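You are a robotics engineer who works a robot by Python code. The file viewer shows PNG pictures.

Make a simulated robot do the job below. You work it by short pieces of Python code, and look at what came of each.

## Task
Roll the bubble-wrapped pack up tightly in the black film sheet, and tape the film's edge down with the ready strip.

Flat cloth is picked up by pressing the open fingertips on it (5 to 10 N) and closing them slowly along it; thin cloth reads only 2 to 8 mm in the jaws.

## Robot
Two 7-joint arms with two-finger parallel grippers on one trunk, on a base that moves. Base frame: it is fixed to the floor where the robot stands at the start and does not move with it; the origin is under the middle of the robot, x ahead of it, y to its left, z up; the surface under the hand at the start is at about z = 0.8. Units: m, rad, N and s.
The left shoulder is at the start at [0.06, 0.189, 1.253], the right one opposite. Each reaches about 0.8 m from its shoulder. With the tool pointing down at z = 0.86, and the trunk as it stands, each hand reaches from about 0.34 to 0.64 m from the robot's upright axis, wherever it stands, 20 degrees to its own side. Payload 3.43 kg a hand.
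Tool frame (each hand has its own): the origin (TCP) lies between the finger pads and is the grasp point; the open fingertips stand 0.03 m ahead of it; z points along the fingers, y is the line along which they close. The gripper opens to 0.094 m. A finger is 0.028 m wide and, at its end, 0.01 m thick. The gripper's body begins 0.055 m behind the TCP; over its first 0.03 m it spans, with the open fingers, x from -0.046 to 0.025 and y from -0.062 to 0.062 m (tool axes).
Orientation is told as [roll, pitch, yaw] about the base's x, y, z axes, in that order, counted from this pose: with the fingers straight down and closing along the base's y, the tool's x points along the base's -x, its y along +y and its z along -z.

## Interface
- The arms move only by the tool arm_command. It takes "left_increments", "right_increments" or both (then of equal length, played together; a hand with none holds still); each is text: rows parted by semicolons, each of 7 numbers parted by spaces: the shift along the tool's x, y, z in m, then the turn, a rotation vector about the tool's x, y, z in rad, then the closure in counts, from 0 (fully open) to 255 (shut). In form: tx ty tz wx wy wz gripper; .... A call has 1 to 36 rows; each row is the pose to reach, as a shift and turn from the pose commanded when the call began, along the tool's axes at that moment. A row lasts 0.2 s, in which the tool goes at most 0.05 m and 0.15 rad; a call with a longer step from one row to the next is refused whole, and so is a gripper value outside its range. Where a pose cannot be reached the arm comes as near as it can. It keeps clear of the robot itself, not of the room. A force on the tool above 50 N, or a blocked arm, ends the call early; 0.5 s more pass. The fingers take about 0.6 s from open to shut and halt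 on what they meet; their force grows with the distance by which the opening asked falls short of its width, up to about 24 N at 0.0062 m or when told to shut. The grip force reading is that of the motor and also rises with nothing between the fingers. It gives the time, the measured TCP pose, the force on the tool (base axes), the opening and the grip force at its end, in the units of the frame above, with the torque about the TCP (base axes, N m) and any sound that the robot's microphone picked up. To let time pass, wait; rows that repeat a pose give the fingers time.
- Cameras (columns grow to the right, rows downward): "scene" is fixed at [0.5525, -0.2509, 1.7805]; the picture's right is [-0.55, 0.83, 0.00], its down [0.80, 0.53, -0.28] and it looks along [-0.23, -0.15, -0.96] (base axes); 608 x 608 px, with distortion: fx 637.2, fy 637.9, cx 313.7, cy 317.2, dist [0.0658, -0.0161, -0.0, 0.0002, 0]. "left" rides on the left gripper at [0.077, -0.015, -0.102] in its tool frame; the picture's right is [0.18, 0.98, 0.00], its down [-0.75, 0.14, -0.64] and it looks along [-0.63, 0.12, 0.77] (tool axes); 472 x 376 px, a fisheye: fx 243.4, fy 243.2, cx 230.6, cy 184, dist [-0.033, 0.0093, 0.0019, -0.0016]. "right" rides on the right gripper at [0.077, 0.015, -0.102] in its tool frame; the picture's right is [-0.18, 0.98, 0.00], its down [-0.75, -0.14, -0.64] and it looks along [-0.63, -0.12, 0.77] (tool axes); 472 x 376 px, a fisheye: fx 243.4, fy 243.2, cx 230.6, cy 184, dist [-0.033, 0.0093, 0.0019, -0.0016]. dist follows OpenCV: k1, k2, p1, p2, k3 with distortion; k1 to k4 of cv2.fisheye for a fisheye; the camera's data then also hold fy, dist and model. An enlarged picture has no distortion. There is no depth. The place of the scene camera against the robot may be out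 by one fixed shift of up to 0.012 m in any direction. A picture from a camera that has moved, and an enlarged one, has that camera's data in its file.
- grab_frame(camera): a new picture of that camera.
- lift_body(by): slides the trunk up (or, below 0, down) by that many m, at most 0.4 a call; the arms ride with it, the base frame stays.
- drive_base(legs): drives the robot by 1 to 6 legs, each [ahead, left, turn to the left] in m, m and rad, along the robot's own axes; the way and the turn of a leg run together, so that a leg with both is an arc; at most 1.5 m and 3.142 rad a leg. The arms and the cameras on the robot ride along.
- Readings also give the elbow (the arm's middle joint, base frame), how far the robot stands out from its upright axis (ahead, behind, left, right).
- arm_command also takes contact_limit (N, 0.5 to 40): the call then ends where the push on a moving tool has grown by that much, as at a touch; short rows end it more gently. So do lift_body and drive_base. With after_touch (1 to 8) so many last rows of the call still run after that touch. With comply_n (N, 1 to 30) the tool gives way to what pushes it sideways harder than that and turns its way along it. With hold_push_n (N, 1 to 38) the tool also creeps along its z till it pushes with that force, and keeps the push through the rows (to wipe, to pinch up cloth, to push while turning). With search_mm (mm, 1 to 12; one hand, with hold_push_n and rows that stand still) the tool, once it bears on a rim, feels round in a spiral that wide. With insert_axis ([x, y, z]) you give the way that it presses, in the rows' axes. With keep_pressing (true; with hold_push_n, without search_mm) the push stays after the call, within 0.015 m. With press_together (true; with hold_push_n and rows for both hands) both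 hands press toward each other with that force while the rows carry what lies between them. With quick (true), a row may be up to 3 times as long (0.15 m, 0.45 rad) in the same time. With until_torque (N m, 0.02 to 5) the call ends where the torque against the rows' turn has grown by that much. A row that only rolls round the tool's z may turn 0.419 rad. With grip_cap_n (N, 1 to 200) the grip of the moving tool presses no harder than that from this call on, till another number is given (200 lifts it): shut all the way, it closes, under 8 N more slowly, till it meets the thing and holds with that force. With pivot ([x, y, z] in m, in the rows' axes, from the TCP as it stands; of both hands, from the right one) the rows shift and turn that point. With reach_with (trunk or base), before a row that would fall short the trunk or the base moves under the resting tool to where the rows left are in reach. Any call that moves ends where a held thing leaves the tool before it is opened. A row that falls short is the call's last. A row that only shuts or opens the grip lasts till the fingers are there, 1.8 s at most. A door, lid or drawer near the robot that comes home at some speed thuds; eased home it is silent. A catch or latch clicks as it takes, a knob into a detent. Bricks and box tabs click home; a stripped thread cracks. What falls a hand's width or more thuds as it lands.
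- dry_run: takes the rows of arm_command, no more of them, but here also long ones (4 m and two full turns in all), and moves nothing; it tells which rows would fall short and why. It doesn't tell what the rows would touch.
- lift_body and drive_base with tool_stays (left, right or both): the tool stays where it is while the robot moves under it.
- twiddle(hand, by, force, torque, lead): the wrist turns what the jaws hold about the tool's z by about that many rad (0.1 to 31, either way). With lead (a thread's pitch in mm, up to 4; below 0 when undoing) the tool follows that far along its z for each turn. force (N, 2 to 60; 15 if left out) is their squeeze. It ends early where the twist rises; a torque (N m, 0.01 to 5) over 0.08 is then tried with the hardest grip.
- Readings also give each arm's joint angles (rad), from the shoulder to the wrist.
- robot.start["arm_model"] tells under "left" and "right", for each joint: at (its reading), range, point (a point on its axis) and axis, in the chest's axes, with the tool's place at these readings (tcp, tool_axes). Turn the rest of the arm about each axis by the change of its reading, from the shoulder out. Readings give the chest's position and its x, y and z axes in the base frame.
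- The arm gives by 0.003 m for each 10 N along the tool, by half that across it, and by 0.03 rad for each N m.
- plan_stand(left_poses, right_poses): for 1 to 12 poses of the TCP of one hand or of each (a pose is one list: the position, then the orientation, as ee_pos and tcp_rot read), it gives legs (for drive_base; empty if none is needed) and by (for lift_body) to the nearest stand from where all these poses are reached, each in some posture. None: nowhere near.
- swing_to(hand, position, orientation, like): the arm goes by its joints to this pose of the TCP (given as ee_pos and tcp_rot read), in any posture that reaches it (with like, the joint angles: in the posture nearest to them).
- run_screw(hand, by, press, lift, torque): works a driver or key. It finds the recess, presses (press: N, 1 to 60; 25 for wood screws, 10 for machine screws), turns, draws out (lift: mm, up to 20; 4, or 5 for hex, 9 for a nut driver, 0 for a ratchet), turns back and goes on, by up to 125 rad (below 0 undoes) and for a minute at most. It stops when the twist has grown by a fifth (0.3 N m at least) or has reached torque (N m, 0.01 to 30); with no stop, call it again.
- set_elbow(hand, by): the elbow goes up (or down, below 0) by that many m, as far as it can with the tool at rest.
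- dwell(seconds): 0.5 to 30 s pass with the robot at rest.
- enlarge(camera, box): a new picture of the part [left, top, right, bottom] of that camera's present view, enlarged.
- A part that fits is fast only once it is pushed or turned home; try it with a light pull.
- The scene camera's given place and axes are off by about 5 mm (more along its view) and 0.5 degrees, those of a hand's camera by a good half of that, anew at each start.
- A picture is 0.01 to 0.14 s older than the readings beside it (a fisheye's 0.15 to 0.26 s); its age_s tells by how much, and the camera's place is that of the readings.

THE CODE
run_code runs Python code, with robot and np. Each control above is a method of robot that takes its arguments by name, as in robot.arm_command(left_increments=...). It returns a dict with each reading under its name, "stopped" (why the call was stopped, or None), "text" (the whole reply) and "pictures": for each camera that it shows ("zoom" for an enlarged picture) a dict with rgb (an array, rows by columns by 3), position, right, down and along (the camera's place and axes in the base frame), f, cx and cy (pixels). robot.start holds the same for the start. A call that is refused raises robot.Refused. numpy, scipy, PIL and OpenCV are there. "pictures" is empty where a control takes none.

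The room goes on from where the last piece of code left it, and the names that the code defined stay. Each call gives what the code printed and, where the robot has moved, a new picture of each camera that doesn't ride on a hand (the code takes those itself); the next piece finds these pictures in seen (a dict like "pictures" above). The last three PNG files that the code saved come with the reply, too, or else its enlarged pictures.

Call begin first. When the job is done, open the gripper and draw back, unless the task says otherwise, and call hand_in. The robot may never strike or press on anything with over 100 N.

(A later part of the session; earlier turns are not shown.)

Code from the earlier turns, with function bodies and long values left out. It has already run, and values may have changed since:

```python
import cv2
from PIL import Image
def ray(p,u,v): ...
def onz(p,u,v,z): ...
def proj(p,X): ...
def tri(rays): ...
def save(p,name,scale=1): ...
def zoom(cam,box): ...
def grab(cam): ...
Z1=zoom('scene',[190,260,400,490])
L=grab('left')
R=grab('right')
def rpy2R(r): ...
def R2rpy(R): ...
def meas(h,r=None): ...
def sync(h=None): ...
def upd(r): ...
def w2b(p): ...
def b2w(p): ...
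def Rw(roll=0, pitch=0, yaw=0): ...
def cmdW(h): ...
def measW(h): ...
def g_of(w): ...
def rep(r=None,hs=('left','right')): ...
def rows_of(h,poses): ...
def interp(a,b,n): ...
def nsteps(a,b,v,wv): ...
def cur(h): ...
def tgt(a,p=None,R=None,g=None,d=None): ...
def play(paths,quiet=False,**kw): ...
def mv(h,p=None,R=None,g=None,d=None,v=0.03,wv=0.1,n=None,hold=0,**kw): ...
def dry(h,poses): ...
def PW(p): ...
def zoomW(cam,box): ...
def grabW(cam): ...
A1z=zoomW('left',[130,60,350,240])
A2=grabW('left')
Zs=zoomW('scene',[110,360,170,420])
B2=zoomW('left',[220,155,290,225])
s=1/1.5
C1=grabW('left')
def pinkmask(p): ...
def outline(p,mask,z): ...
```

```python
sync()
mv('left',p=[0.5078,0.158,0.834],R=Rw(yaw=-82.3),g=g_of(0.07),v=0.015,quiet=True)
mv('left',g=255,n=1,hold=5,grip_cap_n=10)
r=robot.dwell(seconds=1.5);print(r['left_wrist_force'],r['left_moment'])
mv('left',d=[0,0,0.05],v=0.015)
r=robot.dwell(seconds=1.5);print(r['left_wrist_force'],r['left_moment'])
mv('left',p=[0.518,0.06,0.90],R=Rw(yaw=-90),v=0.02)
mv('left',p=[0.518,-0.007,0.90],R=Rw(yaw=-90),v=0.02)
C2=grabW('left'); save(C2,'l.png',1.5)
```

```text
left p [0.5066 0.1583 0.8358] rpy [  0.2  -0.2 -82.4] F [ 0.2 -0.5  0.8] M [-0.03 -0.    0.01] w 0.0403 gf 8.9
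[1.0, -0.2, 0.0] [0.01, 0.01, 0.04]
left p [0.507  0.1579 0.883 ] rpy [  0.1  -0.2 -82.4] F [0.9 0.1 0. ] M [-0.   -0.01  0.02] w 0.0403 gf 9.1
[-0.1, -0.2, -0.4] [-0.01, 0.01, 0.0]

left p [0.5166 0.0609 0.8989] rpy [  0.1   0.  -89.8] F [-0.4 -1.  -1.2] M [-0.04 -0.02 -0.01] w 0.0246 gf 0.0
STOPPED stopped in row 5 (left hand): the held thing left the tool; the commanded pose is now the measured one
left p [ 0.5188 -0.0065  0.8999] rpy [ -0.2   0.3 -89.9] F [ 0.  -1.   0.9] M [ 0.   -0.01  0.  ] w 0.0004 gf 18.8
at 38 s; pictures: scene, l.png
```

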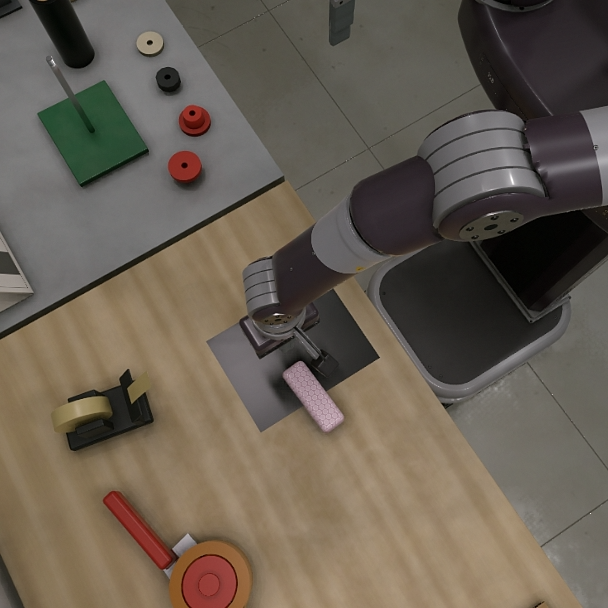

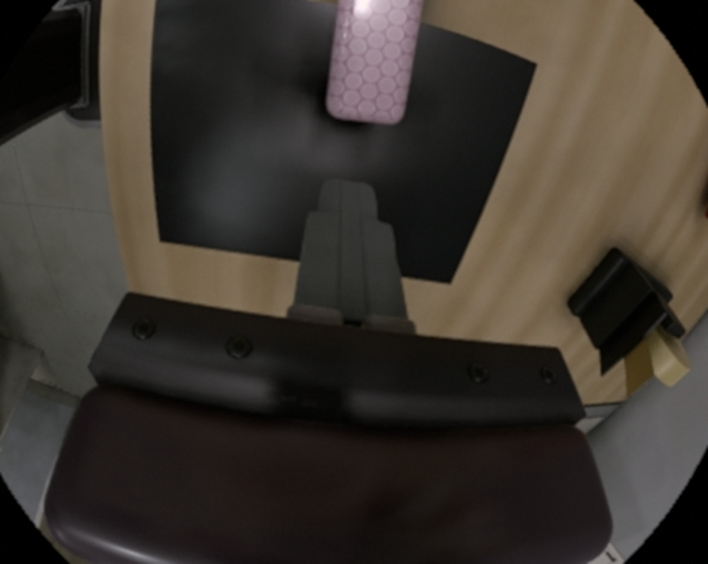

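```python
sync()
mv('left',p=[0.513,0.075,0.90],R=Rw(yaw=-90),g=0,v=0.03,hold=2)
C3=grabW('left'); save(C3,'l.png',1.5)
print(outline(C3,pinkmask(C3),0.812))
C3z=zoomW('left',[130,10,340,220]); save(C3z,'lz.png',1.5)
```

```text
left p [0.5131 0.0753 0.9009] rpy [ -0.1  -0.2 -89.9] F [-0.5 -1.2  0.2] M [-0.01 -0.    0.02] w 0.094 gf 0.1
((517.1261596679688, 78.81059265136719), (41.960628509521484, 118.78962707519531), 5.3274102210998535)
at 39 s; pictures: scene, l.png, lz.png
```

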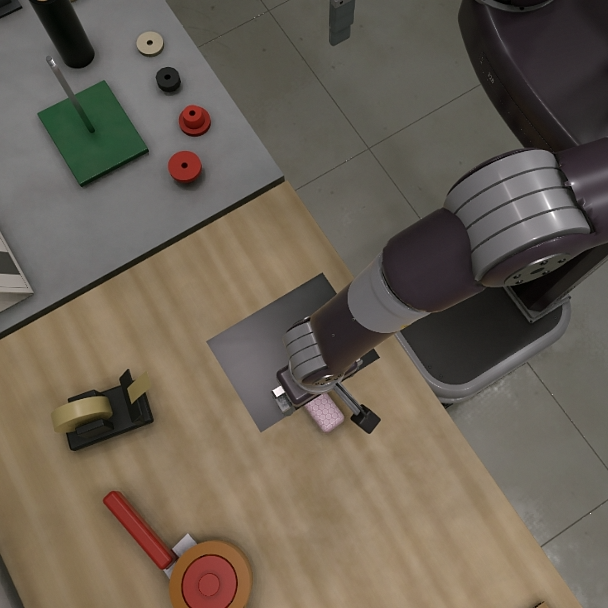

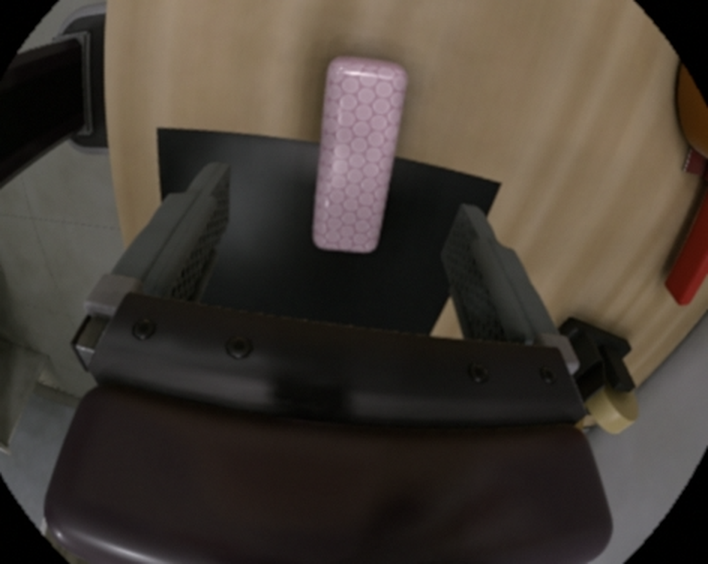

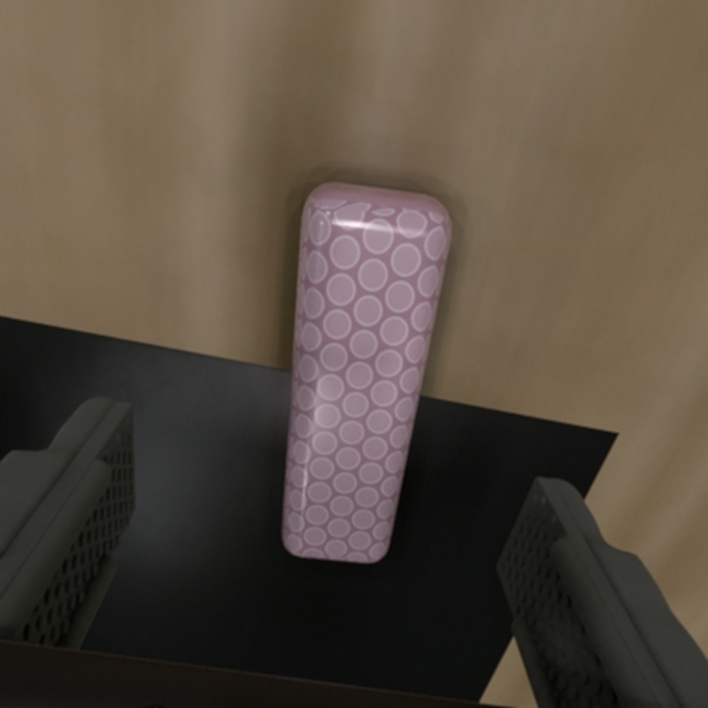

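```python
def go(h,p=None,R=None,g=None,d=None,**kw):
    # free-air move from the measured pose, with one small correction
    sync(h); b=tgt(cur(h),p,R,g,d)
    r=mv(h,b[0],b[1],b[2],quiet=True,**kw)
    if not r.get('stopped') and np.linalg.norm(measW(h)[0]-b[0])>0.0012:
        sync(h); r=mv(h,b[0],b[1],b[2],n=2,quiet=True)
    rep(r,[h]); return r
go('left',p=[0.5165,0.078,0.86],R=Rw(yaw=-84.7),g=g_of(0.055),v=0.02)
go('left',p=[0.5165,0.078,0.833],v=0.01)
mv('left',g=255,n=1,hold=5,grip_cap_n=14)
D1=zoomW('left',[130,0,340,210])
mv('left',d=[0,0,0.010],v=0.004)
D2=zoomW('left',[130,0,340,210])
r=upd(robot.dwell(seconds=3));rep(r,['left'])
D3=zoomW('left',[130,0,340,210])
Image.fromarray(np.hstack([D1['rgb'],D2['rgb'],D3['rgb']])).save('cmp.png')
```

```text
left p [0.5151 0.0786 0.8589] rpy [  0.1   0.1 -84.7] F [ 0.1 -0.6 -0.2] M [ 0.01 -0.    0.02] w 0.0551 gf 0.0
left p [0.5157 0.0776 0.8312] rpy [ -0.    0.1 -84.7] F [-0.6  0.1  0.4] M [ 0.03 -0.01 -0.04] w 0.0551 gf 0.0
left p [0.5156 0.0774 0.8314] rpy [  0.1   0.  -84.7] F [-0.3  0.6  0.1] M [-0.    0.01  0.  ] w 0.04 gf 13.7
left p [0.5142 0.0776 0.8412] rpy [  0.1   0.  -84.7] F [1.1 0.3 1. ] M [ 0.02 -0.01  0.  ] w 0.04 gf 13.7
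left p [0.5142 0.0776 0.8409] rpy [  0.1   0.  -84.7] F [ 0.2  0.4 -0.3] M [-0.05 -0.02  0.02] w 0.04 gf 13.8
at 49 s; pictures: scene, cmp.png
```

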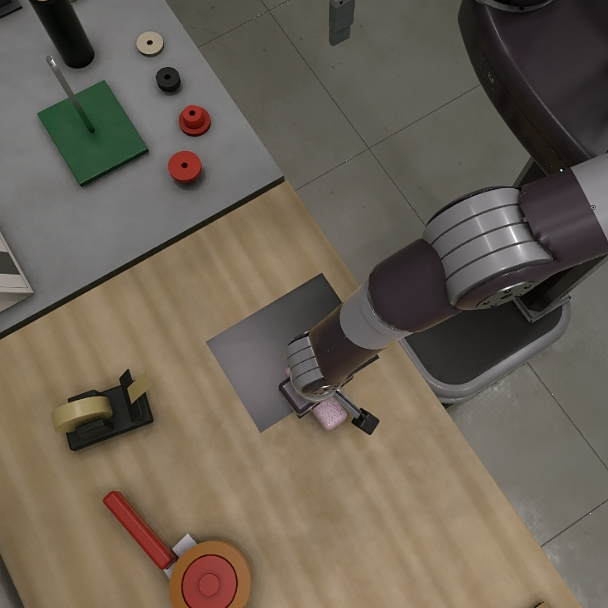

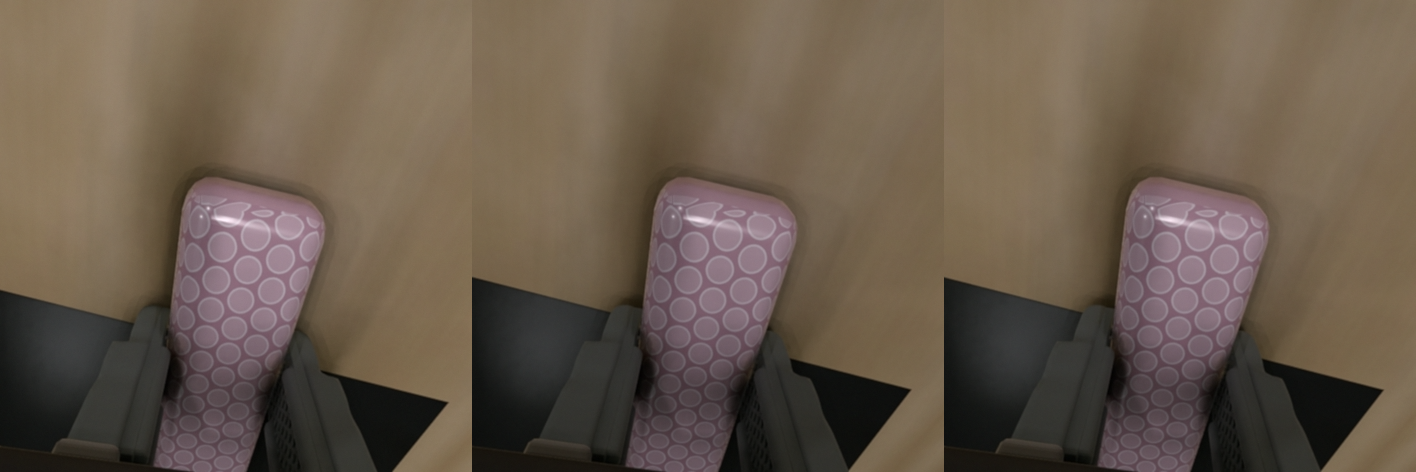

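```python
s=1/1.5
for nm,p,uv in [('farL',C3,(500,183)),('nearL',C3,(157,128)),('farL',C2,(537,65)),('farR',C2,(451,283)),('nearR',C2,(160,241))]:
    print(nm,onz(p,uv[0]*s,uv[1]*s,0.801))
sync()
mv('left',p=[0.515,0.04,0.843],R=Rw(yaw=-90),v=0.006,wv=0.02)
D4=zoomW('left',[130,0,340,210])
mv('left',p=[0.518,-0.007,0.843],R=Rw(yaw=-90),v=0.006,wv=0.02)
D5=zoomW('left',[130,0,340,210])
Image.fromarray(np.hstack([D3['rgb'],D4['rgb'],D5['rgb']])).save('cmp.png')
```

```text
farL [0.6109 0.0837 0.801 ]
nearL [0.3952 0.0833 0.801 ]
farL [0.6126 0.0811 0.801 ]
farR [ 0.6131 -0.0855  0.801 ]
nearR [ 0.395  -0.0867  0.801 ]
left p [0.5159 0.0382 0.8434] rpy [  0.    0.3 -90.3] F [ 0.   0.4 -1.5] M [-0.02 -0.04 -0.05] w 0.04 gf 13.9
left p [ 0.5179 -0.0092  0.8425] rpy [  0.1   0.2 -90.3] F [-0.5  0.3 -0.4] M [ 0.01 -0.   -0.03] w 0.04 gf 13.5
at 53 s; pictures: scene, cmp.png
```

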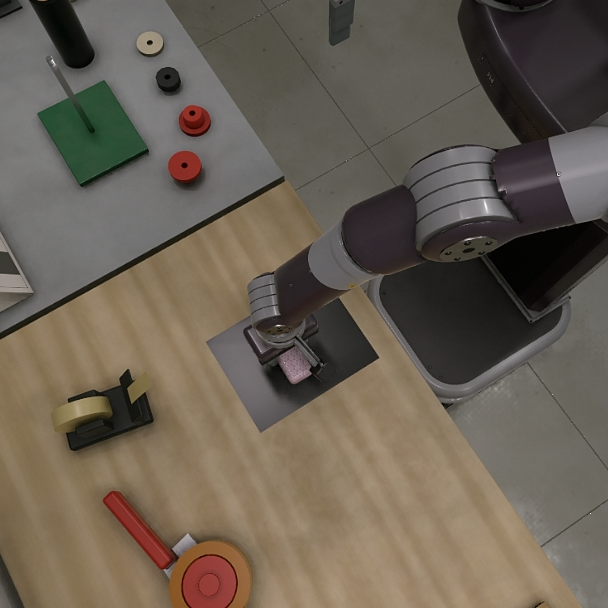

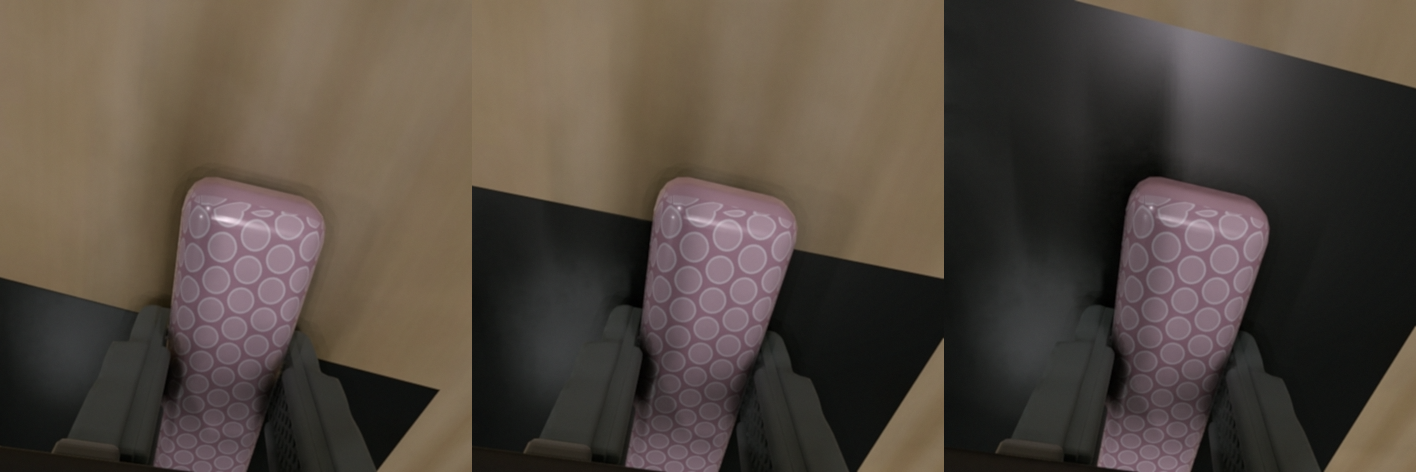

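```python
sync()
mv('left',p=[0.520,-0.0025,0.840],R=Rw(yaw=-90),v=0.004)
mv('left',d=[0,0,-0.012],v=0.002,contact_limit=2.5)
mv('left',g=g_of(0.06),n=3,hold=2)
mv('left',d=[0,0,0.06],v=0.02)
E1=grabW('left'); save(E1,'l.png',1.5)
print(outline(E1,pinkmask(E1),0.813))
print(dry('right',[(np.array([0.60,-0.002,0.83]),Rw(yaw=90),0)]))
```

```text
left p [ 0.5212 -0.0031  0.8412] rpy [ -0.3  -0.2 -89.7] F [-0.4 -0.7 -0.1] M [-0.01  0.02  0.03] w 0.04 gf 13.4

left p [ 0.5211 -0.0034  0.8318] rpy [  0.   -0.1 -89.7] F [-0.9 -0.4 -1.2] M [ 0.07 -0.06 -0.01] w 0.04 gf 13.5
STOPPED stopped in row 6 (left hand): the force on the tool changed by as much as was asked; the commanded pose now lies on the row's line, as far along as the tool got
left p [ 0.5212 -0.0038  0.8318] rpy [  0.    0.  -89.7] F [0.2 0.5 0.4] M [0.   0.01 0.01] w 0.0601 gf 0.1
left p [ 0.5208 -0.0035  0.8896] rpy [ -0.1   0.  -89.7] F [0.1 0.9 0.1] M [-0.04 -0.04  0.  ] w 0.0601 gf 0.0
((518.9535522460938, -0.5358810424804688), (121.56430053710938, 41.79916763305664), 89.464599609375)
right hand would fall short: row 1 (row 1: the arm would meet the other arm; short by 0.128 m and 0.367 rad; no clear posture reaches the last pose from here; it does with the base 0.0 m ahead and 0.1 to the left and the trunk moved by -0.15; with reach_with the robot looks for a place from which the rows are in reach)
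at 58 s; pictures: scene, l.png
```

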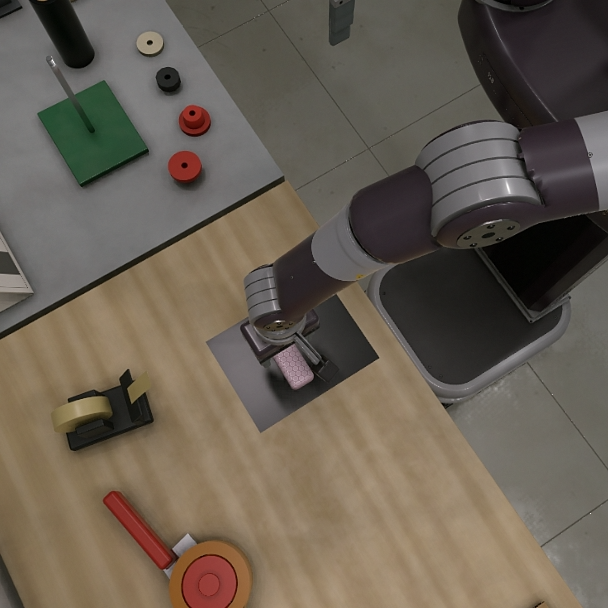

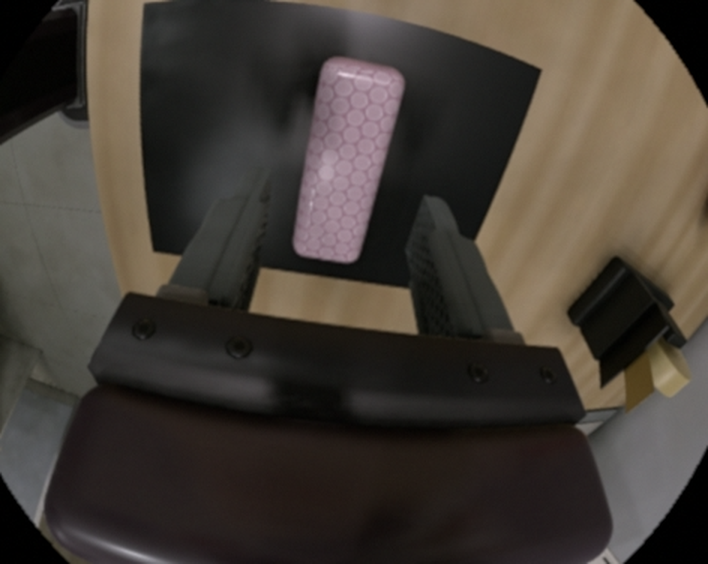

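```python
Rp=PW(R) if isinstance(R,dict) else None
Lp=PW(L)
for uv in [(240,47),(268,50),(65,48)]: print(onz(Rp,uv[0]/1.5,uv[1]/1.5,0))
for uv in [(168,8),(188,14)]: print(onz(Lp,uv[0]/1.5,uv[1]/1.5,0))
SW=PW(seen['scene'])
print('base front',[onz(SW,*uv,0.25) for uv in [(368,295),(440,400)]])
sync()
go('left',p=[0.53,0.17,0.90],R=Rw(yaw=-90,roll=-25),g=0,v=0.03)
print(dry('right',[(np.array([0.60,-0.002,0.83]),Rw(yaw=90),0)]))
print(dry('right',[(np.array([0.62,-0.002,0.87]),Rw(yaw=90),0)]))
```

```text
[ 0.4093 -0.3073  0.    ]
[ 0.4077 -0.2137  0.    ]
[ 0.4185 -1.0441  0.    ]
[ 0.4203 -0.3026  0.    ]
[ 0.4109 -0.2186  0.    ]
base front [array([ 0.2117, -0.1391,  0.25  ]), array([0.2117, 0.1739, 0.25  ])]
left p [0.5308 0.1684 0.9007] rpy [ -0.2 -25.  -90.1] F [-0.1 -0.3  0.6] M [ 0.03  0.01 -0.03] w 0.0938 gf 0.0
right hand would fall short: row 1 (row 1: joint 6 at its end (1 is at the shoulder); short by 0.025 m and 0.07 rad; no clear posture reaches the last pose from here; it does with the base 0.1 m ahead and 0.0 to the left; it does with the tool turned by [-0.209, -0.471, 0.0] rad about the base axes; with reach_with the robot looks for a place from which the rows are in reach)
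right hand would fall short: row 1 (row 1: joint 6 at its end (1 is at the shoulder); short by 0.037 m and 0.105 rad; no clear posture reaches the last pose from here; it does with the base 0.1 m ahead and 0.0 to the left; it does with the tool turned by [-0.209, -0.471, 0.0] rad about the base axes; with reach_with the robot looks for a place from which the rows are in reach)
at 61 s; pictures: scene
```

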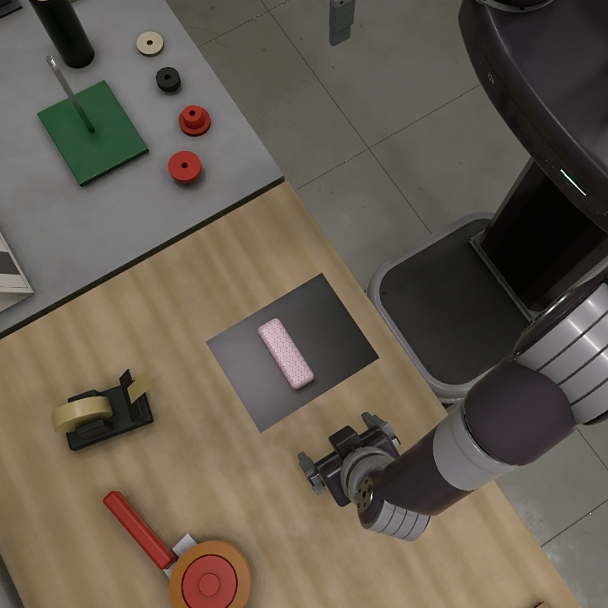

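```python
r=upd(robot.drive_base(legs=[[0.06,0,0]])); r=upd(robot.dwell(seconds=0.5)); sync(); rep()
print(dry('right',[(np.array([0.50,-0.15,1.0]),Rw(yaw=45),0),(np.array([0.60,-0.002,0.9]),Rw(yaw=90),0),(np.array([0.61,-0.002,0.83]),Rw(yaw=90),0)]))
```

```text
left p [0.5906 0.1682 0.9005] rpy [ -0.2 -25.2 -90.1] F [-0.8 -0.6  0.6] M [0.   0.01 0.01] w 0.0938 gf 0.0
right p [ 0.3159 -0.3292  1.0961] rpy [ 0.1  0.1 -0.4] F [-0.1  0.3 -0.3] M [ 0.01  0.03 -0.04] w 0.0941 gf 0.1
every row is in reach
at 63 s; pictures: scene
```

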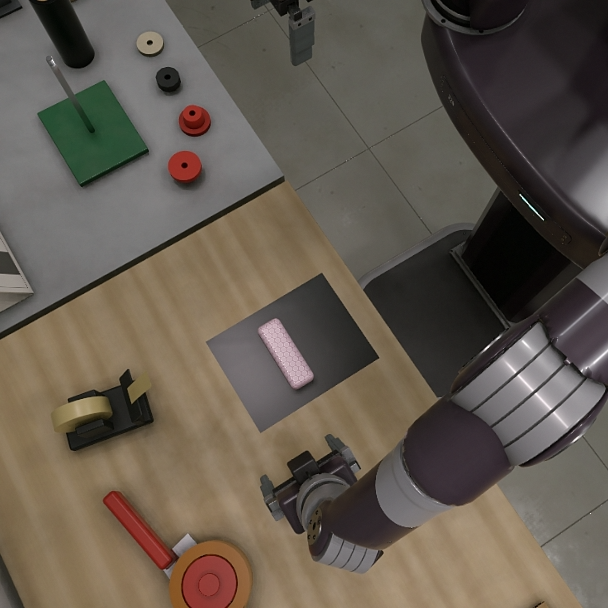

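```python
mv('right',p=[0.50,-0.15,1.0],R=Rw(yaw=45),v=0.04,wv=0.13,quiet=True)
go('left',p=[0.56,0.16,0.87],R=Rw(yaw=-90,roll=-30),v=0.03)
go('right',p=[0.585,-0.002,0.90],R=Rw(yaw=90),g=g_of(0.03),v=0.03,wv=0.13)
go('right',p=[0.586,-0.002,0.845],v=0.02)
def look(name='cmp.png',lb=None,rb=None,rot=True):
    global LV,RV
    LV=zoomW('left',lb or [110,0,350,230]); RV=zoomW('right',rb or [110,0,350,230])
    a,b=LV['rgb'],RV['rgb']
    im=np.hstack([a[::-1,::-1],b[::-1,::-1]]) if rot else np.hstack([a,b])
    im=(255*(im/255.)**0.65).astype(np.uint8)
    Image.fromarray(im).resize((int(im.shape[1]*1.5),int(im.shape[0]*1.5)),Image.LANCZOS).save(name)
look()
```

```text
left p [0.5615 0.1598 0.8691] rpy [ -0.2 -30.1 -90.1] F [0.  0.1 0.1] M [ 0.01  0.04 -0.01] w 0.0938 gf 0.1
right p [ 0.5845 -0.0025  0.9005] rpy [ 0.3 -0.2 89.8] F [-0.4  0.2 -1. ] M [-0.03 -0.    0.02] w 0.03 gf 0.0
right p [ 0.5863 -0.0017  0.8445] rpy [ 0.3 -0.2 89.8] F [-0.5 -0.  -0.8] M [-0.01  0.    0.01] w 0.03 gf 0.1
at 71 s; pictures: scene, cmp.png
```

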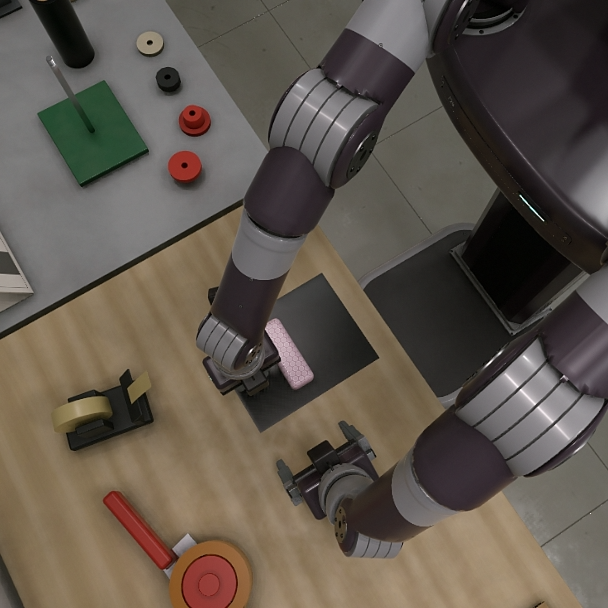

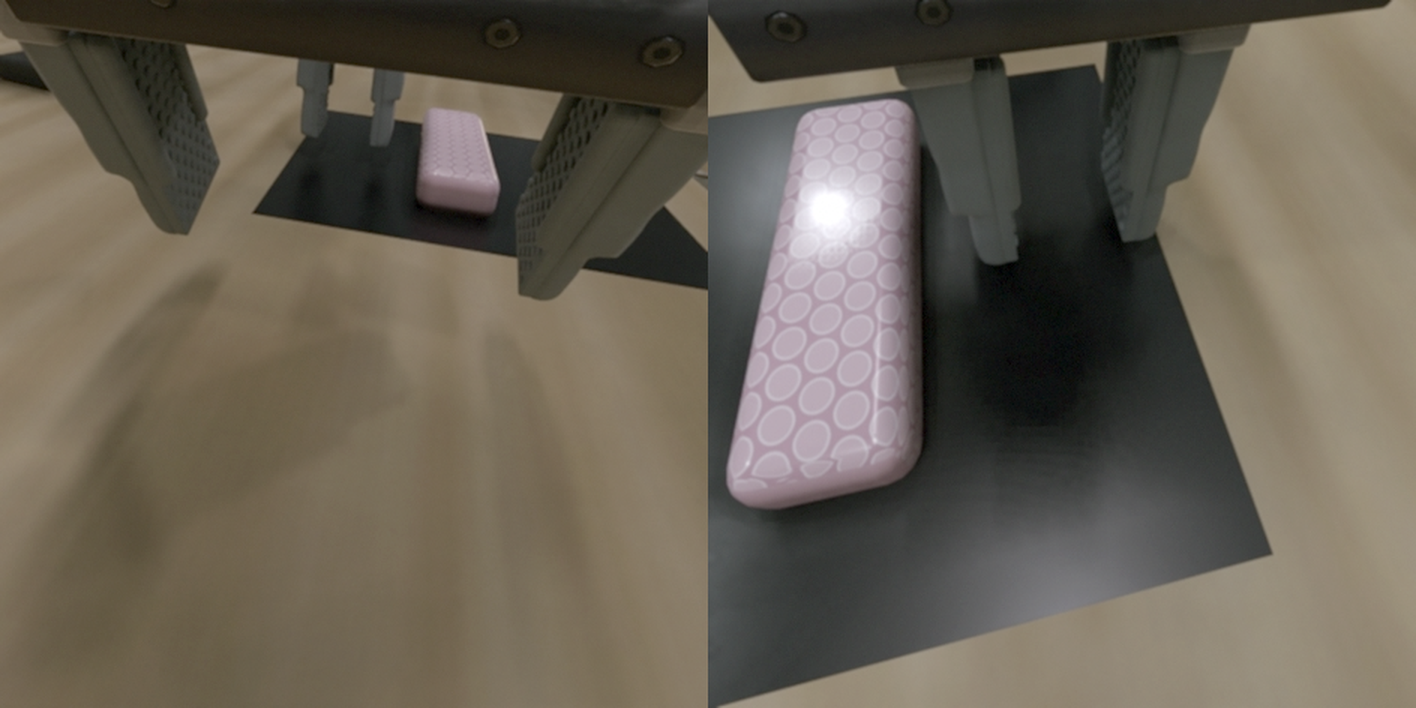

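```python
go('right',p=[0.589,-0.002,0.836],v=0.005)
mv('right',d=[0,0,-0.012],v=0.002,contact_limit=3)
r=mv('right',d=[-0.007,0,0],g=g_of(0.016),n=10,hold=2,hold_push_n=6)
print(r['text'][:300])
look()
```

```text
right p [ 0.5894 -0.003   0.8372] rpy [ 0.2 -0.2 89.7] F [-0.1  0.5 -0.4] M [-0.03  0.01 -0.04] w 0.03 gf 0.0

right p [ 0.5892 -0.0025  0.8317] rpy [ 0.2 -0.2 89.7] F [ 0.6 -0.9 -0.6] M [-0.04 -0.04  0.03] w 0.03 gf 0.1
STOPPED stopped in row 6 (right hand): the force on the tool changed by as much as was asked; the commanded pose now lies on the row's line, as far along as the tool got
right p [ 0.5854 -0.0022  0.8305] rpy [-0.2  0.  89.9] F [ 1.3 -0.3  6.1] M [-0.04  0.02  0.03] w 0.0156 gf 0.1
time_s: 77.4
left_ee_pos: [0.4991, -0.2866, 0.8694]
left_tcp_rot: [-0.004, -0.525, -2.0]
left_wrist_force: [0.4, 0.0, 0.3]
left_mean force: [-0.07, -0.29, 0.15]
left_moment: [-0.06, 0.03, -0.01]
left_gripper_width: 0.0938
left_finger_force: 0.1
left_joint angles: [0.185, 1.133, 0.457, 1.117, 0.831,
at 77 s; pictures: scene, cmp.png
```

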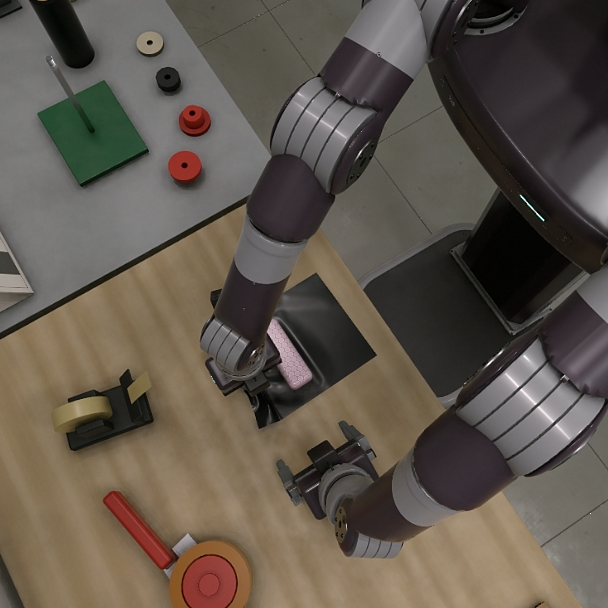

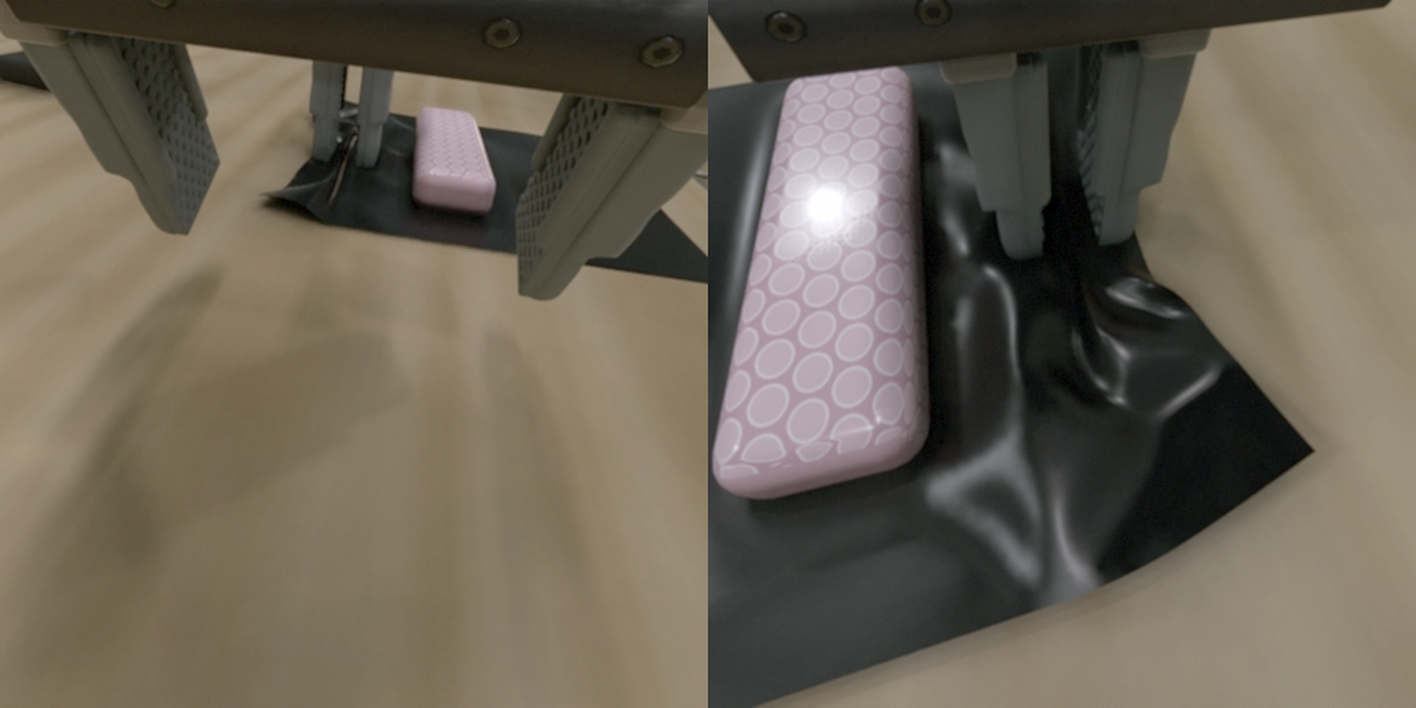

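```python
r=mv('right',d=[-0.005,0,0],g=255,n=10,hold=3,hold_push_n=6)
look('a.png')
mv('right',d=[-0.003,0,0.018],v=0.003)
look('b.png')
```

```text
right p [ 0.5786 -0.0027  0.8311] rpy [ 0.1 -0.1 90. ] F [-0.1  0.6  4.2] M [ 0.03 -0.03 -0.01] w 0.0016 gf 24.3
right p [ 0.5758 -0.0027  0.8455] rpy [ 0.2 -0.1 90. ] F [ 0.1 -0.3  0.1] M [-0.01 -0.02 -0.01] w 0.0016 gf 24.4
at 84 s; pictures: scene, a.png, b.png
```

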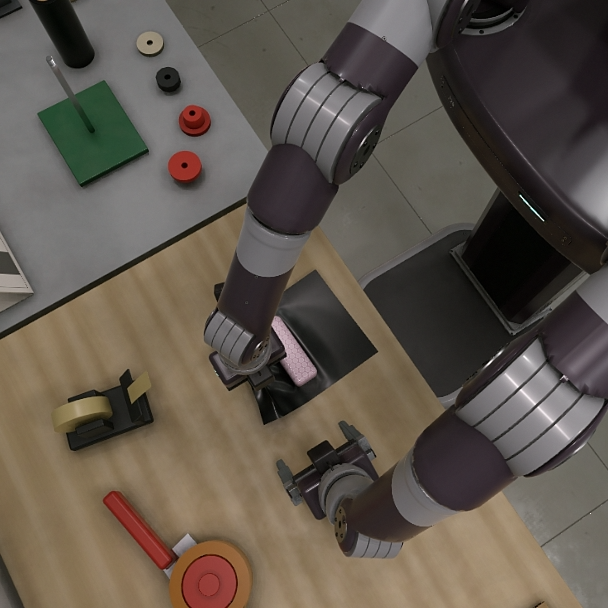

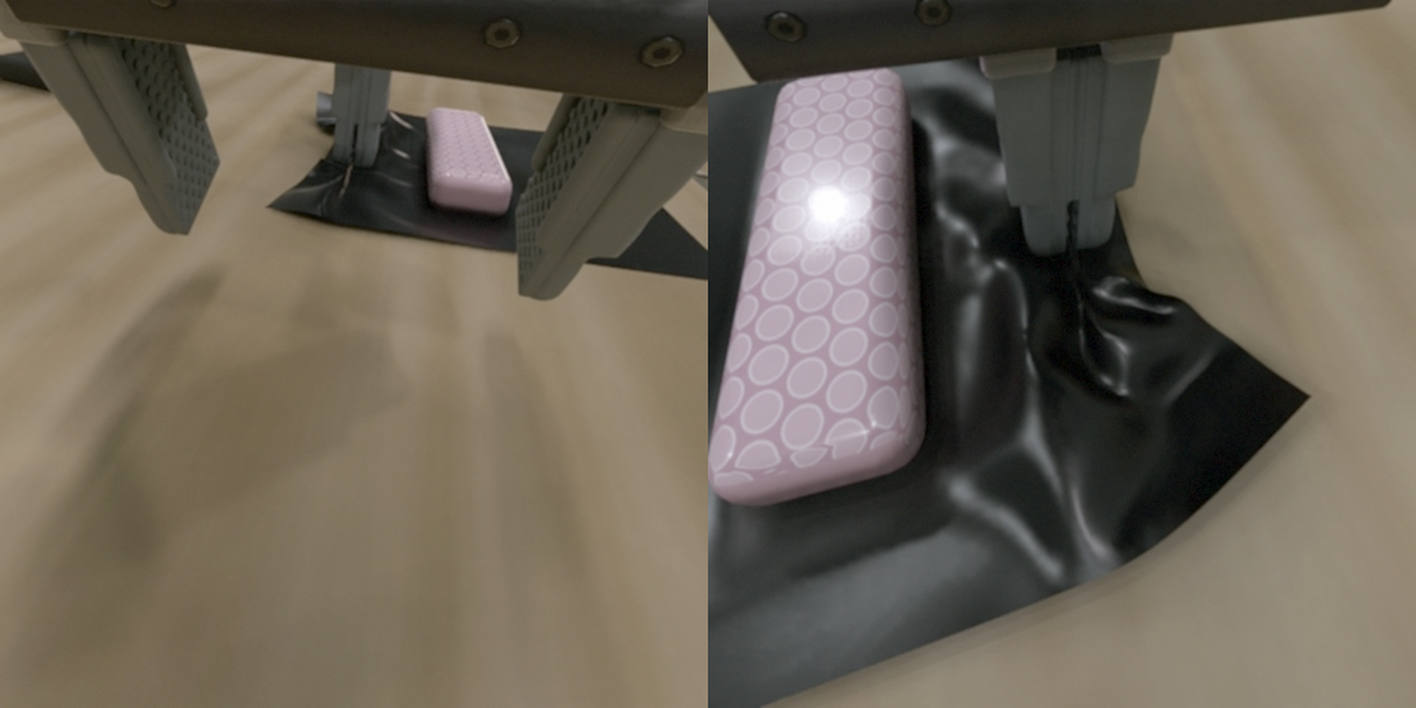

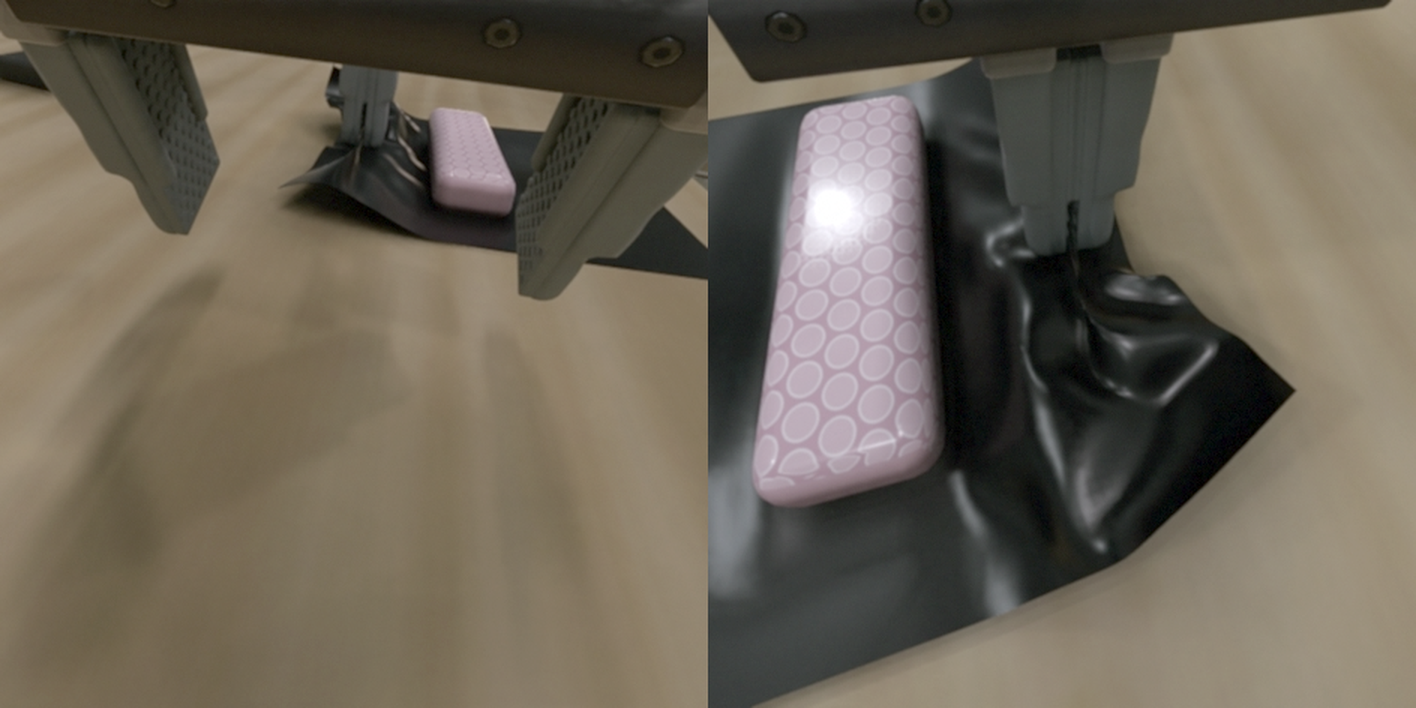

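```python
def tip2tcp(tip,R): return np.array(tip,float)-0.03*R[:,2]
def tipW(h):
    p,R=measW(h); return p+0.03*R[:,2]
def tpath(h,wps,v=0.004,wv=0.06):
    # waypoints (tip, R, g): interpolated about the fingertip
    p,R,g=cur(h); a=(p+0.03*R[:,2],R,g); out=[]
    for b in wps:
        b=(np.array(b[0],float),b[1],a[2] if len(b)<3 or b[2] is None else b[2])
        out+=[(tip2tcp(t,Rr),Rr,gg) for t,Rr,gg in interp(a,b,nsteps(a,b,v,wv))]; a=b
    return out
print(outline(RV,pinkmask(RV),0.813),outline(LV,pinkmask(LV),0.813))
y=-0.002
play({'right':tpath('right',[([0.566,y,0.828],Rw(yaw=90,pitch=-8)),([0.552,y,0.838],Rw(yaw=90,pitch=-20)),([0.540,y,0.841],Rw(yaw=90,pitch=-30))])})
look('a.png')
```

```text
((511.2233581542969, -0.9839019775390625), (41.145259857177734, 123.9849624633789), 2.3024234771728516) ((510.5048828125, -9.041603088378906), (39.924861907958984, 140.2140655517578), 1.9000849723815918)
right p [ 0.5243 -0.0013  0.865 ] rpy [-29.8   0.   89.9] F [ 1.   0.1 -1.1] M [ 0.02 -0.02  0.01] w 0.0016 gf 24.0
at 87 s; pictures: scene, a.png
```

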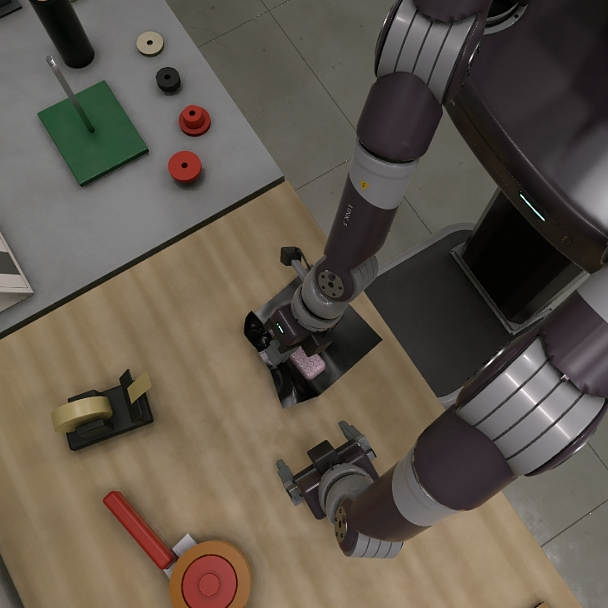

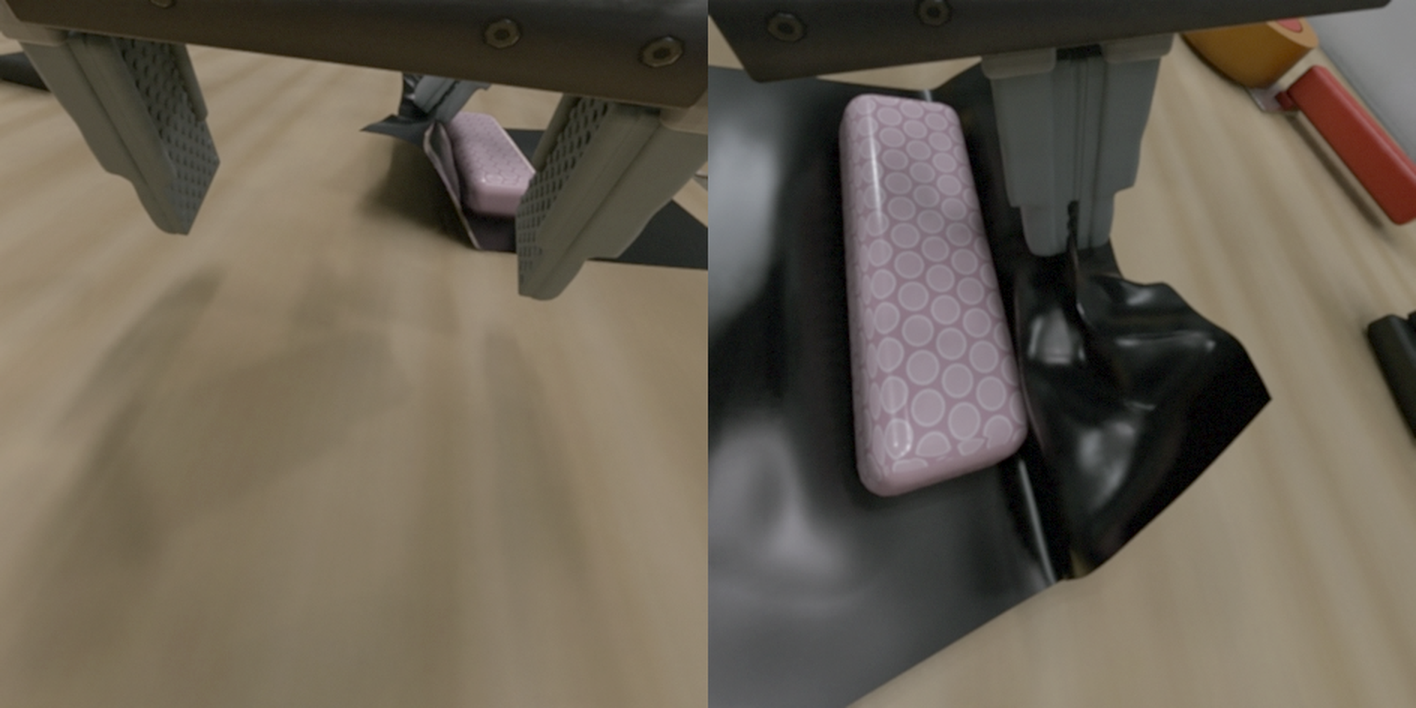

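```python
T=(np.array([0.51,0.15,0.86]),Rw(yaw=-90,roll=-42),0)
print(dry('left',[T]))
go('left',p=T[0],R=T[1],v=0.02)
look('a.png',lb=[150,70,310,220])
def sc(box=[220,270,400,450],name='s.png'):
    global SV
    SV=zoomW('scene',box); im=(255*(SV['rgb']/255.)**0.7).astype(np.uint8); Image.fromarray(im).save(name)
sc()
```

```text
every row is in reach
left p [0.5115 0.15   0.8601] rpy [  0.  -42.2 -89.8] F [-0.5 -1.1  1.2] M [-0.   -0.01  0.01] w 0.0938 gf 0.1
at 91 s; pictures: scene, a.png, s.png
```

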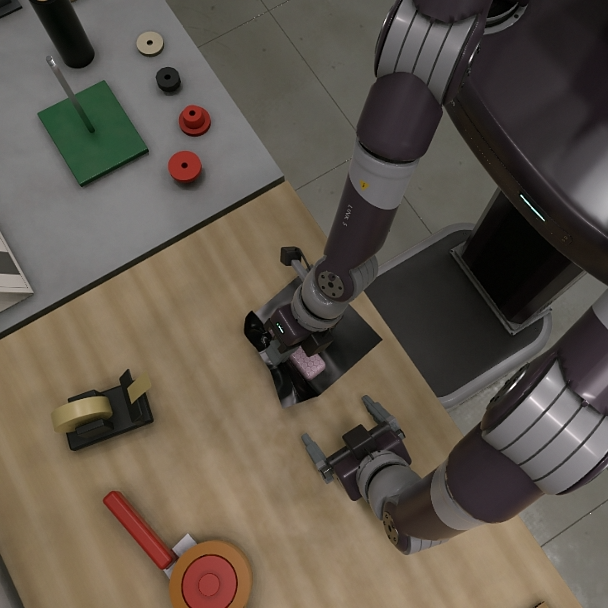

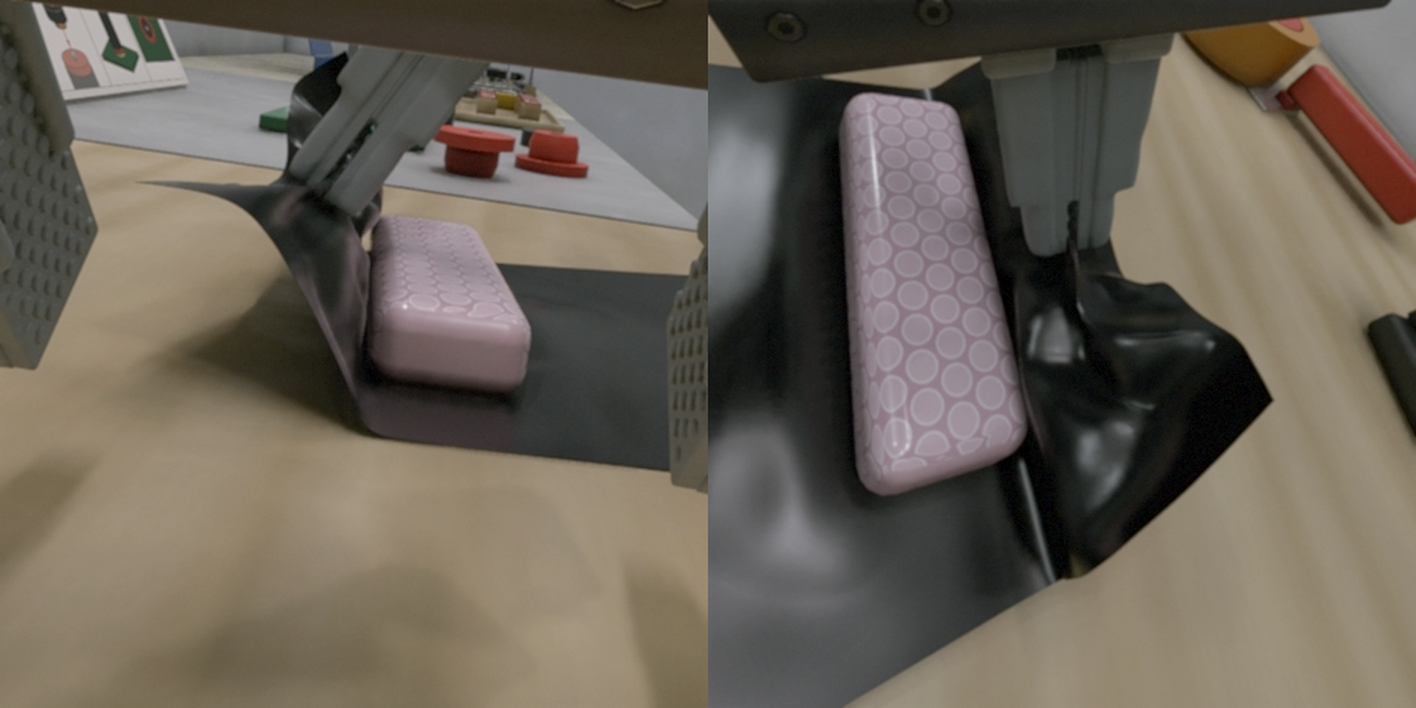

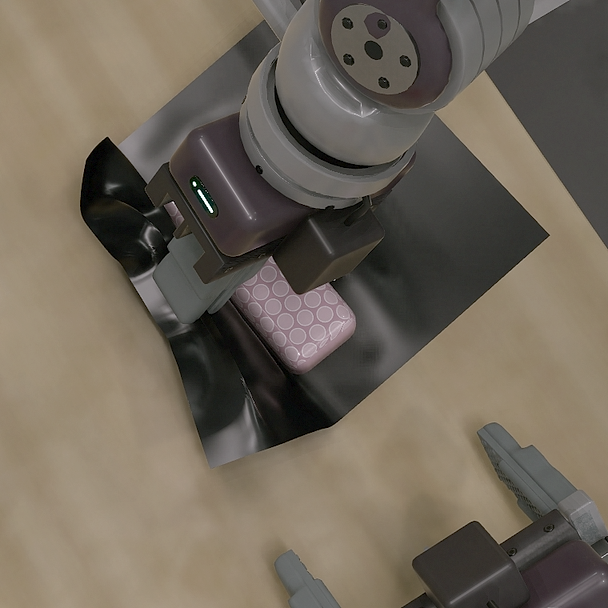

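```python
y=-0.002
play({'right':tpath('right',[([0.525,y,0.841],Rw(yaw=90,pitch=-45)),([0.508,y,0.838],Rw(yaw=90,pitch=-60))])})
look('a.png',lb=[150,70,310,220]); sc()
```

```text
right p [ 0.4809 -0.0018  0.8511] rpy [-60.    0.2  89.9] F [ 1.6  0.6 -0.3] M [ 0.01  0.02 -0.01] w 0.0016 gf 24.0
at 93 s; pictures: scene, a.png, s.png
```

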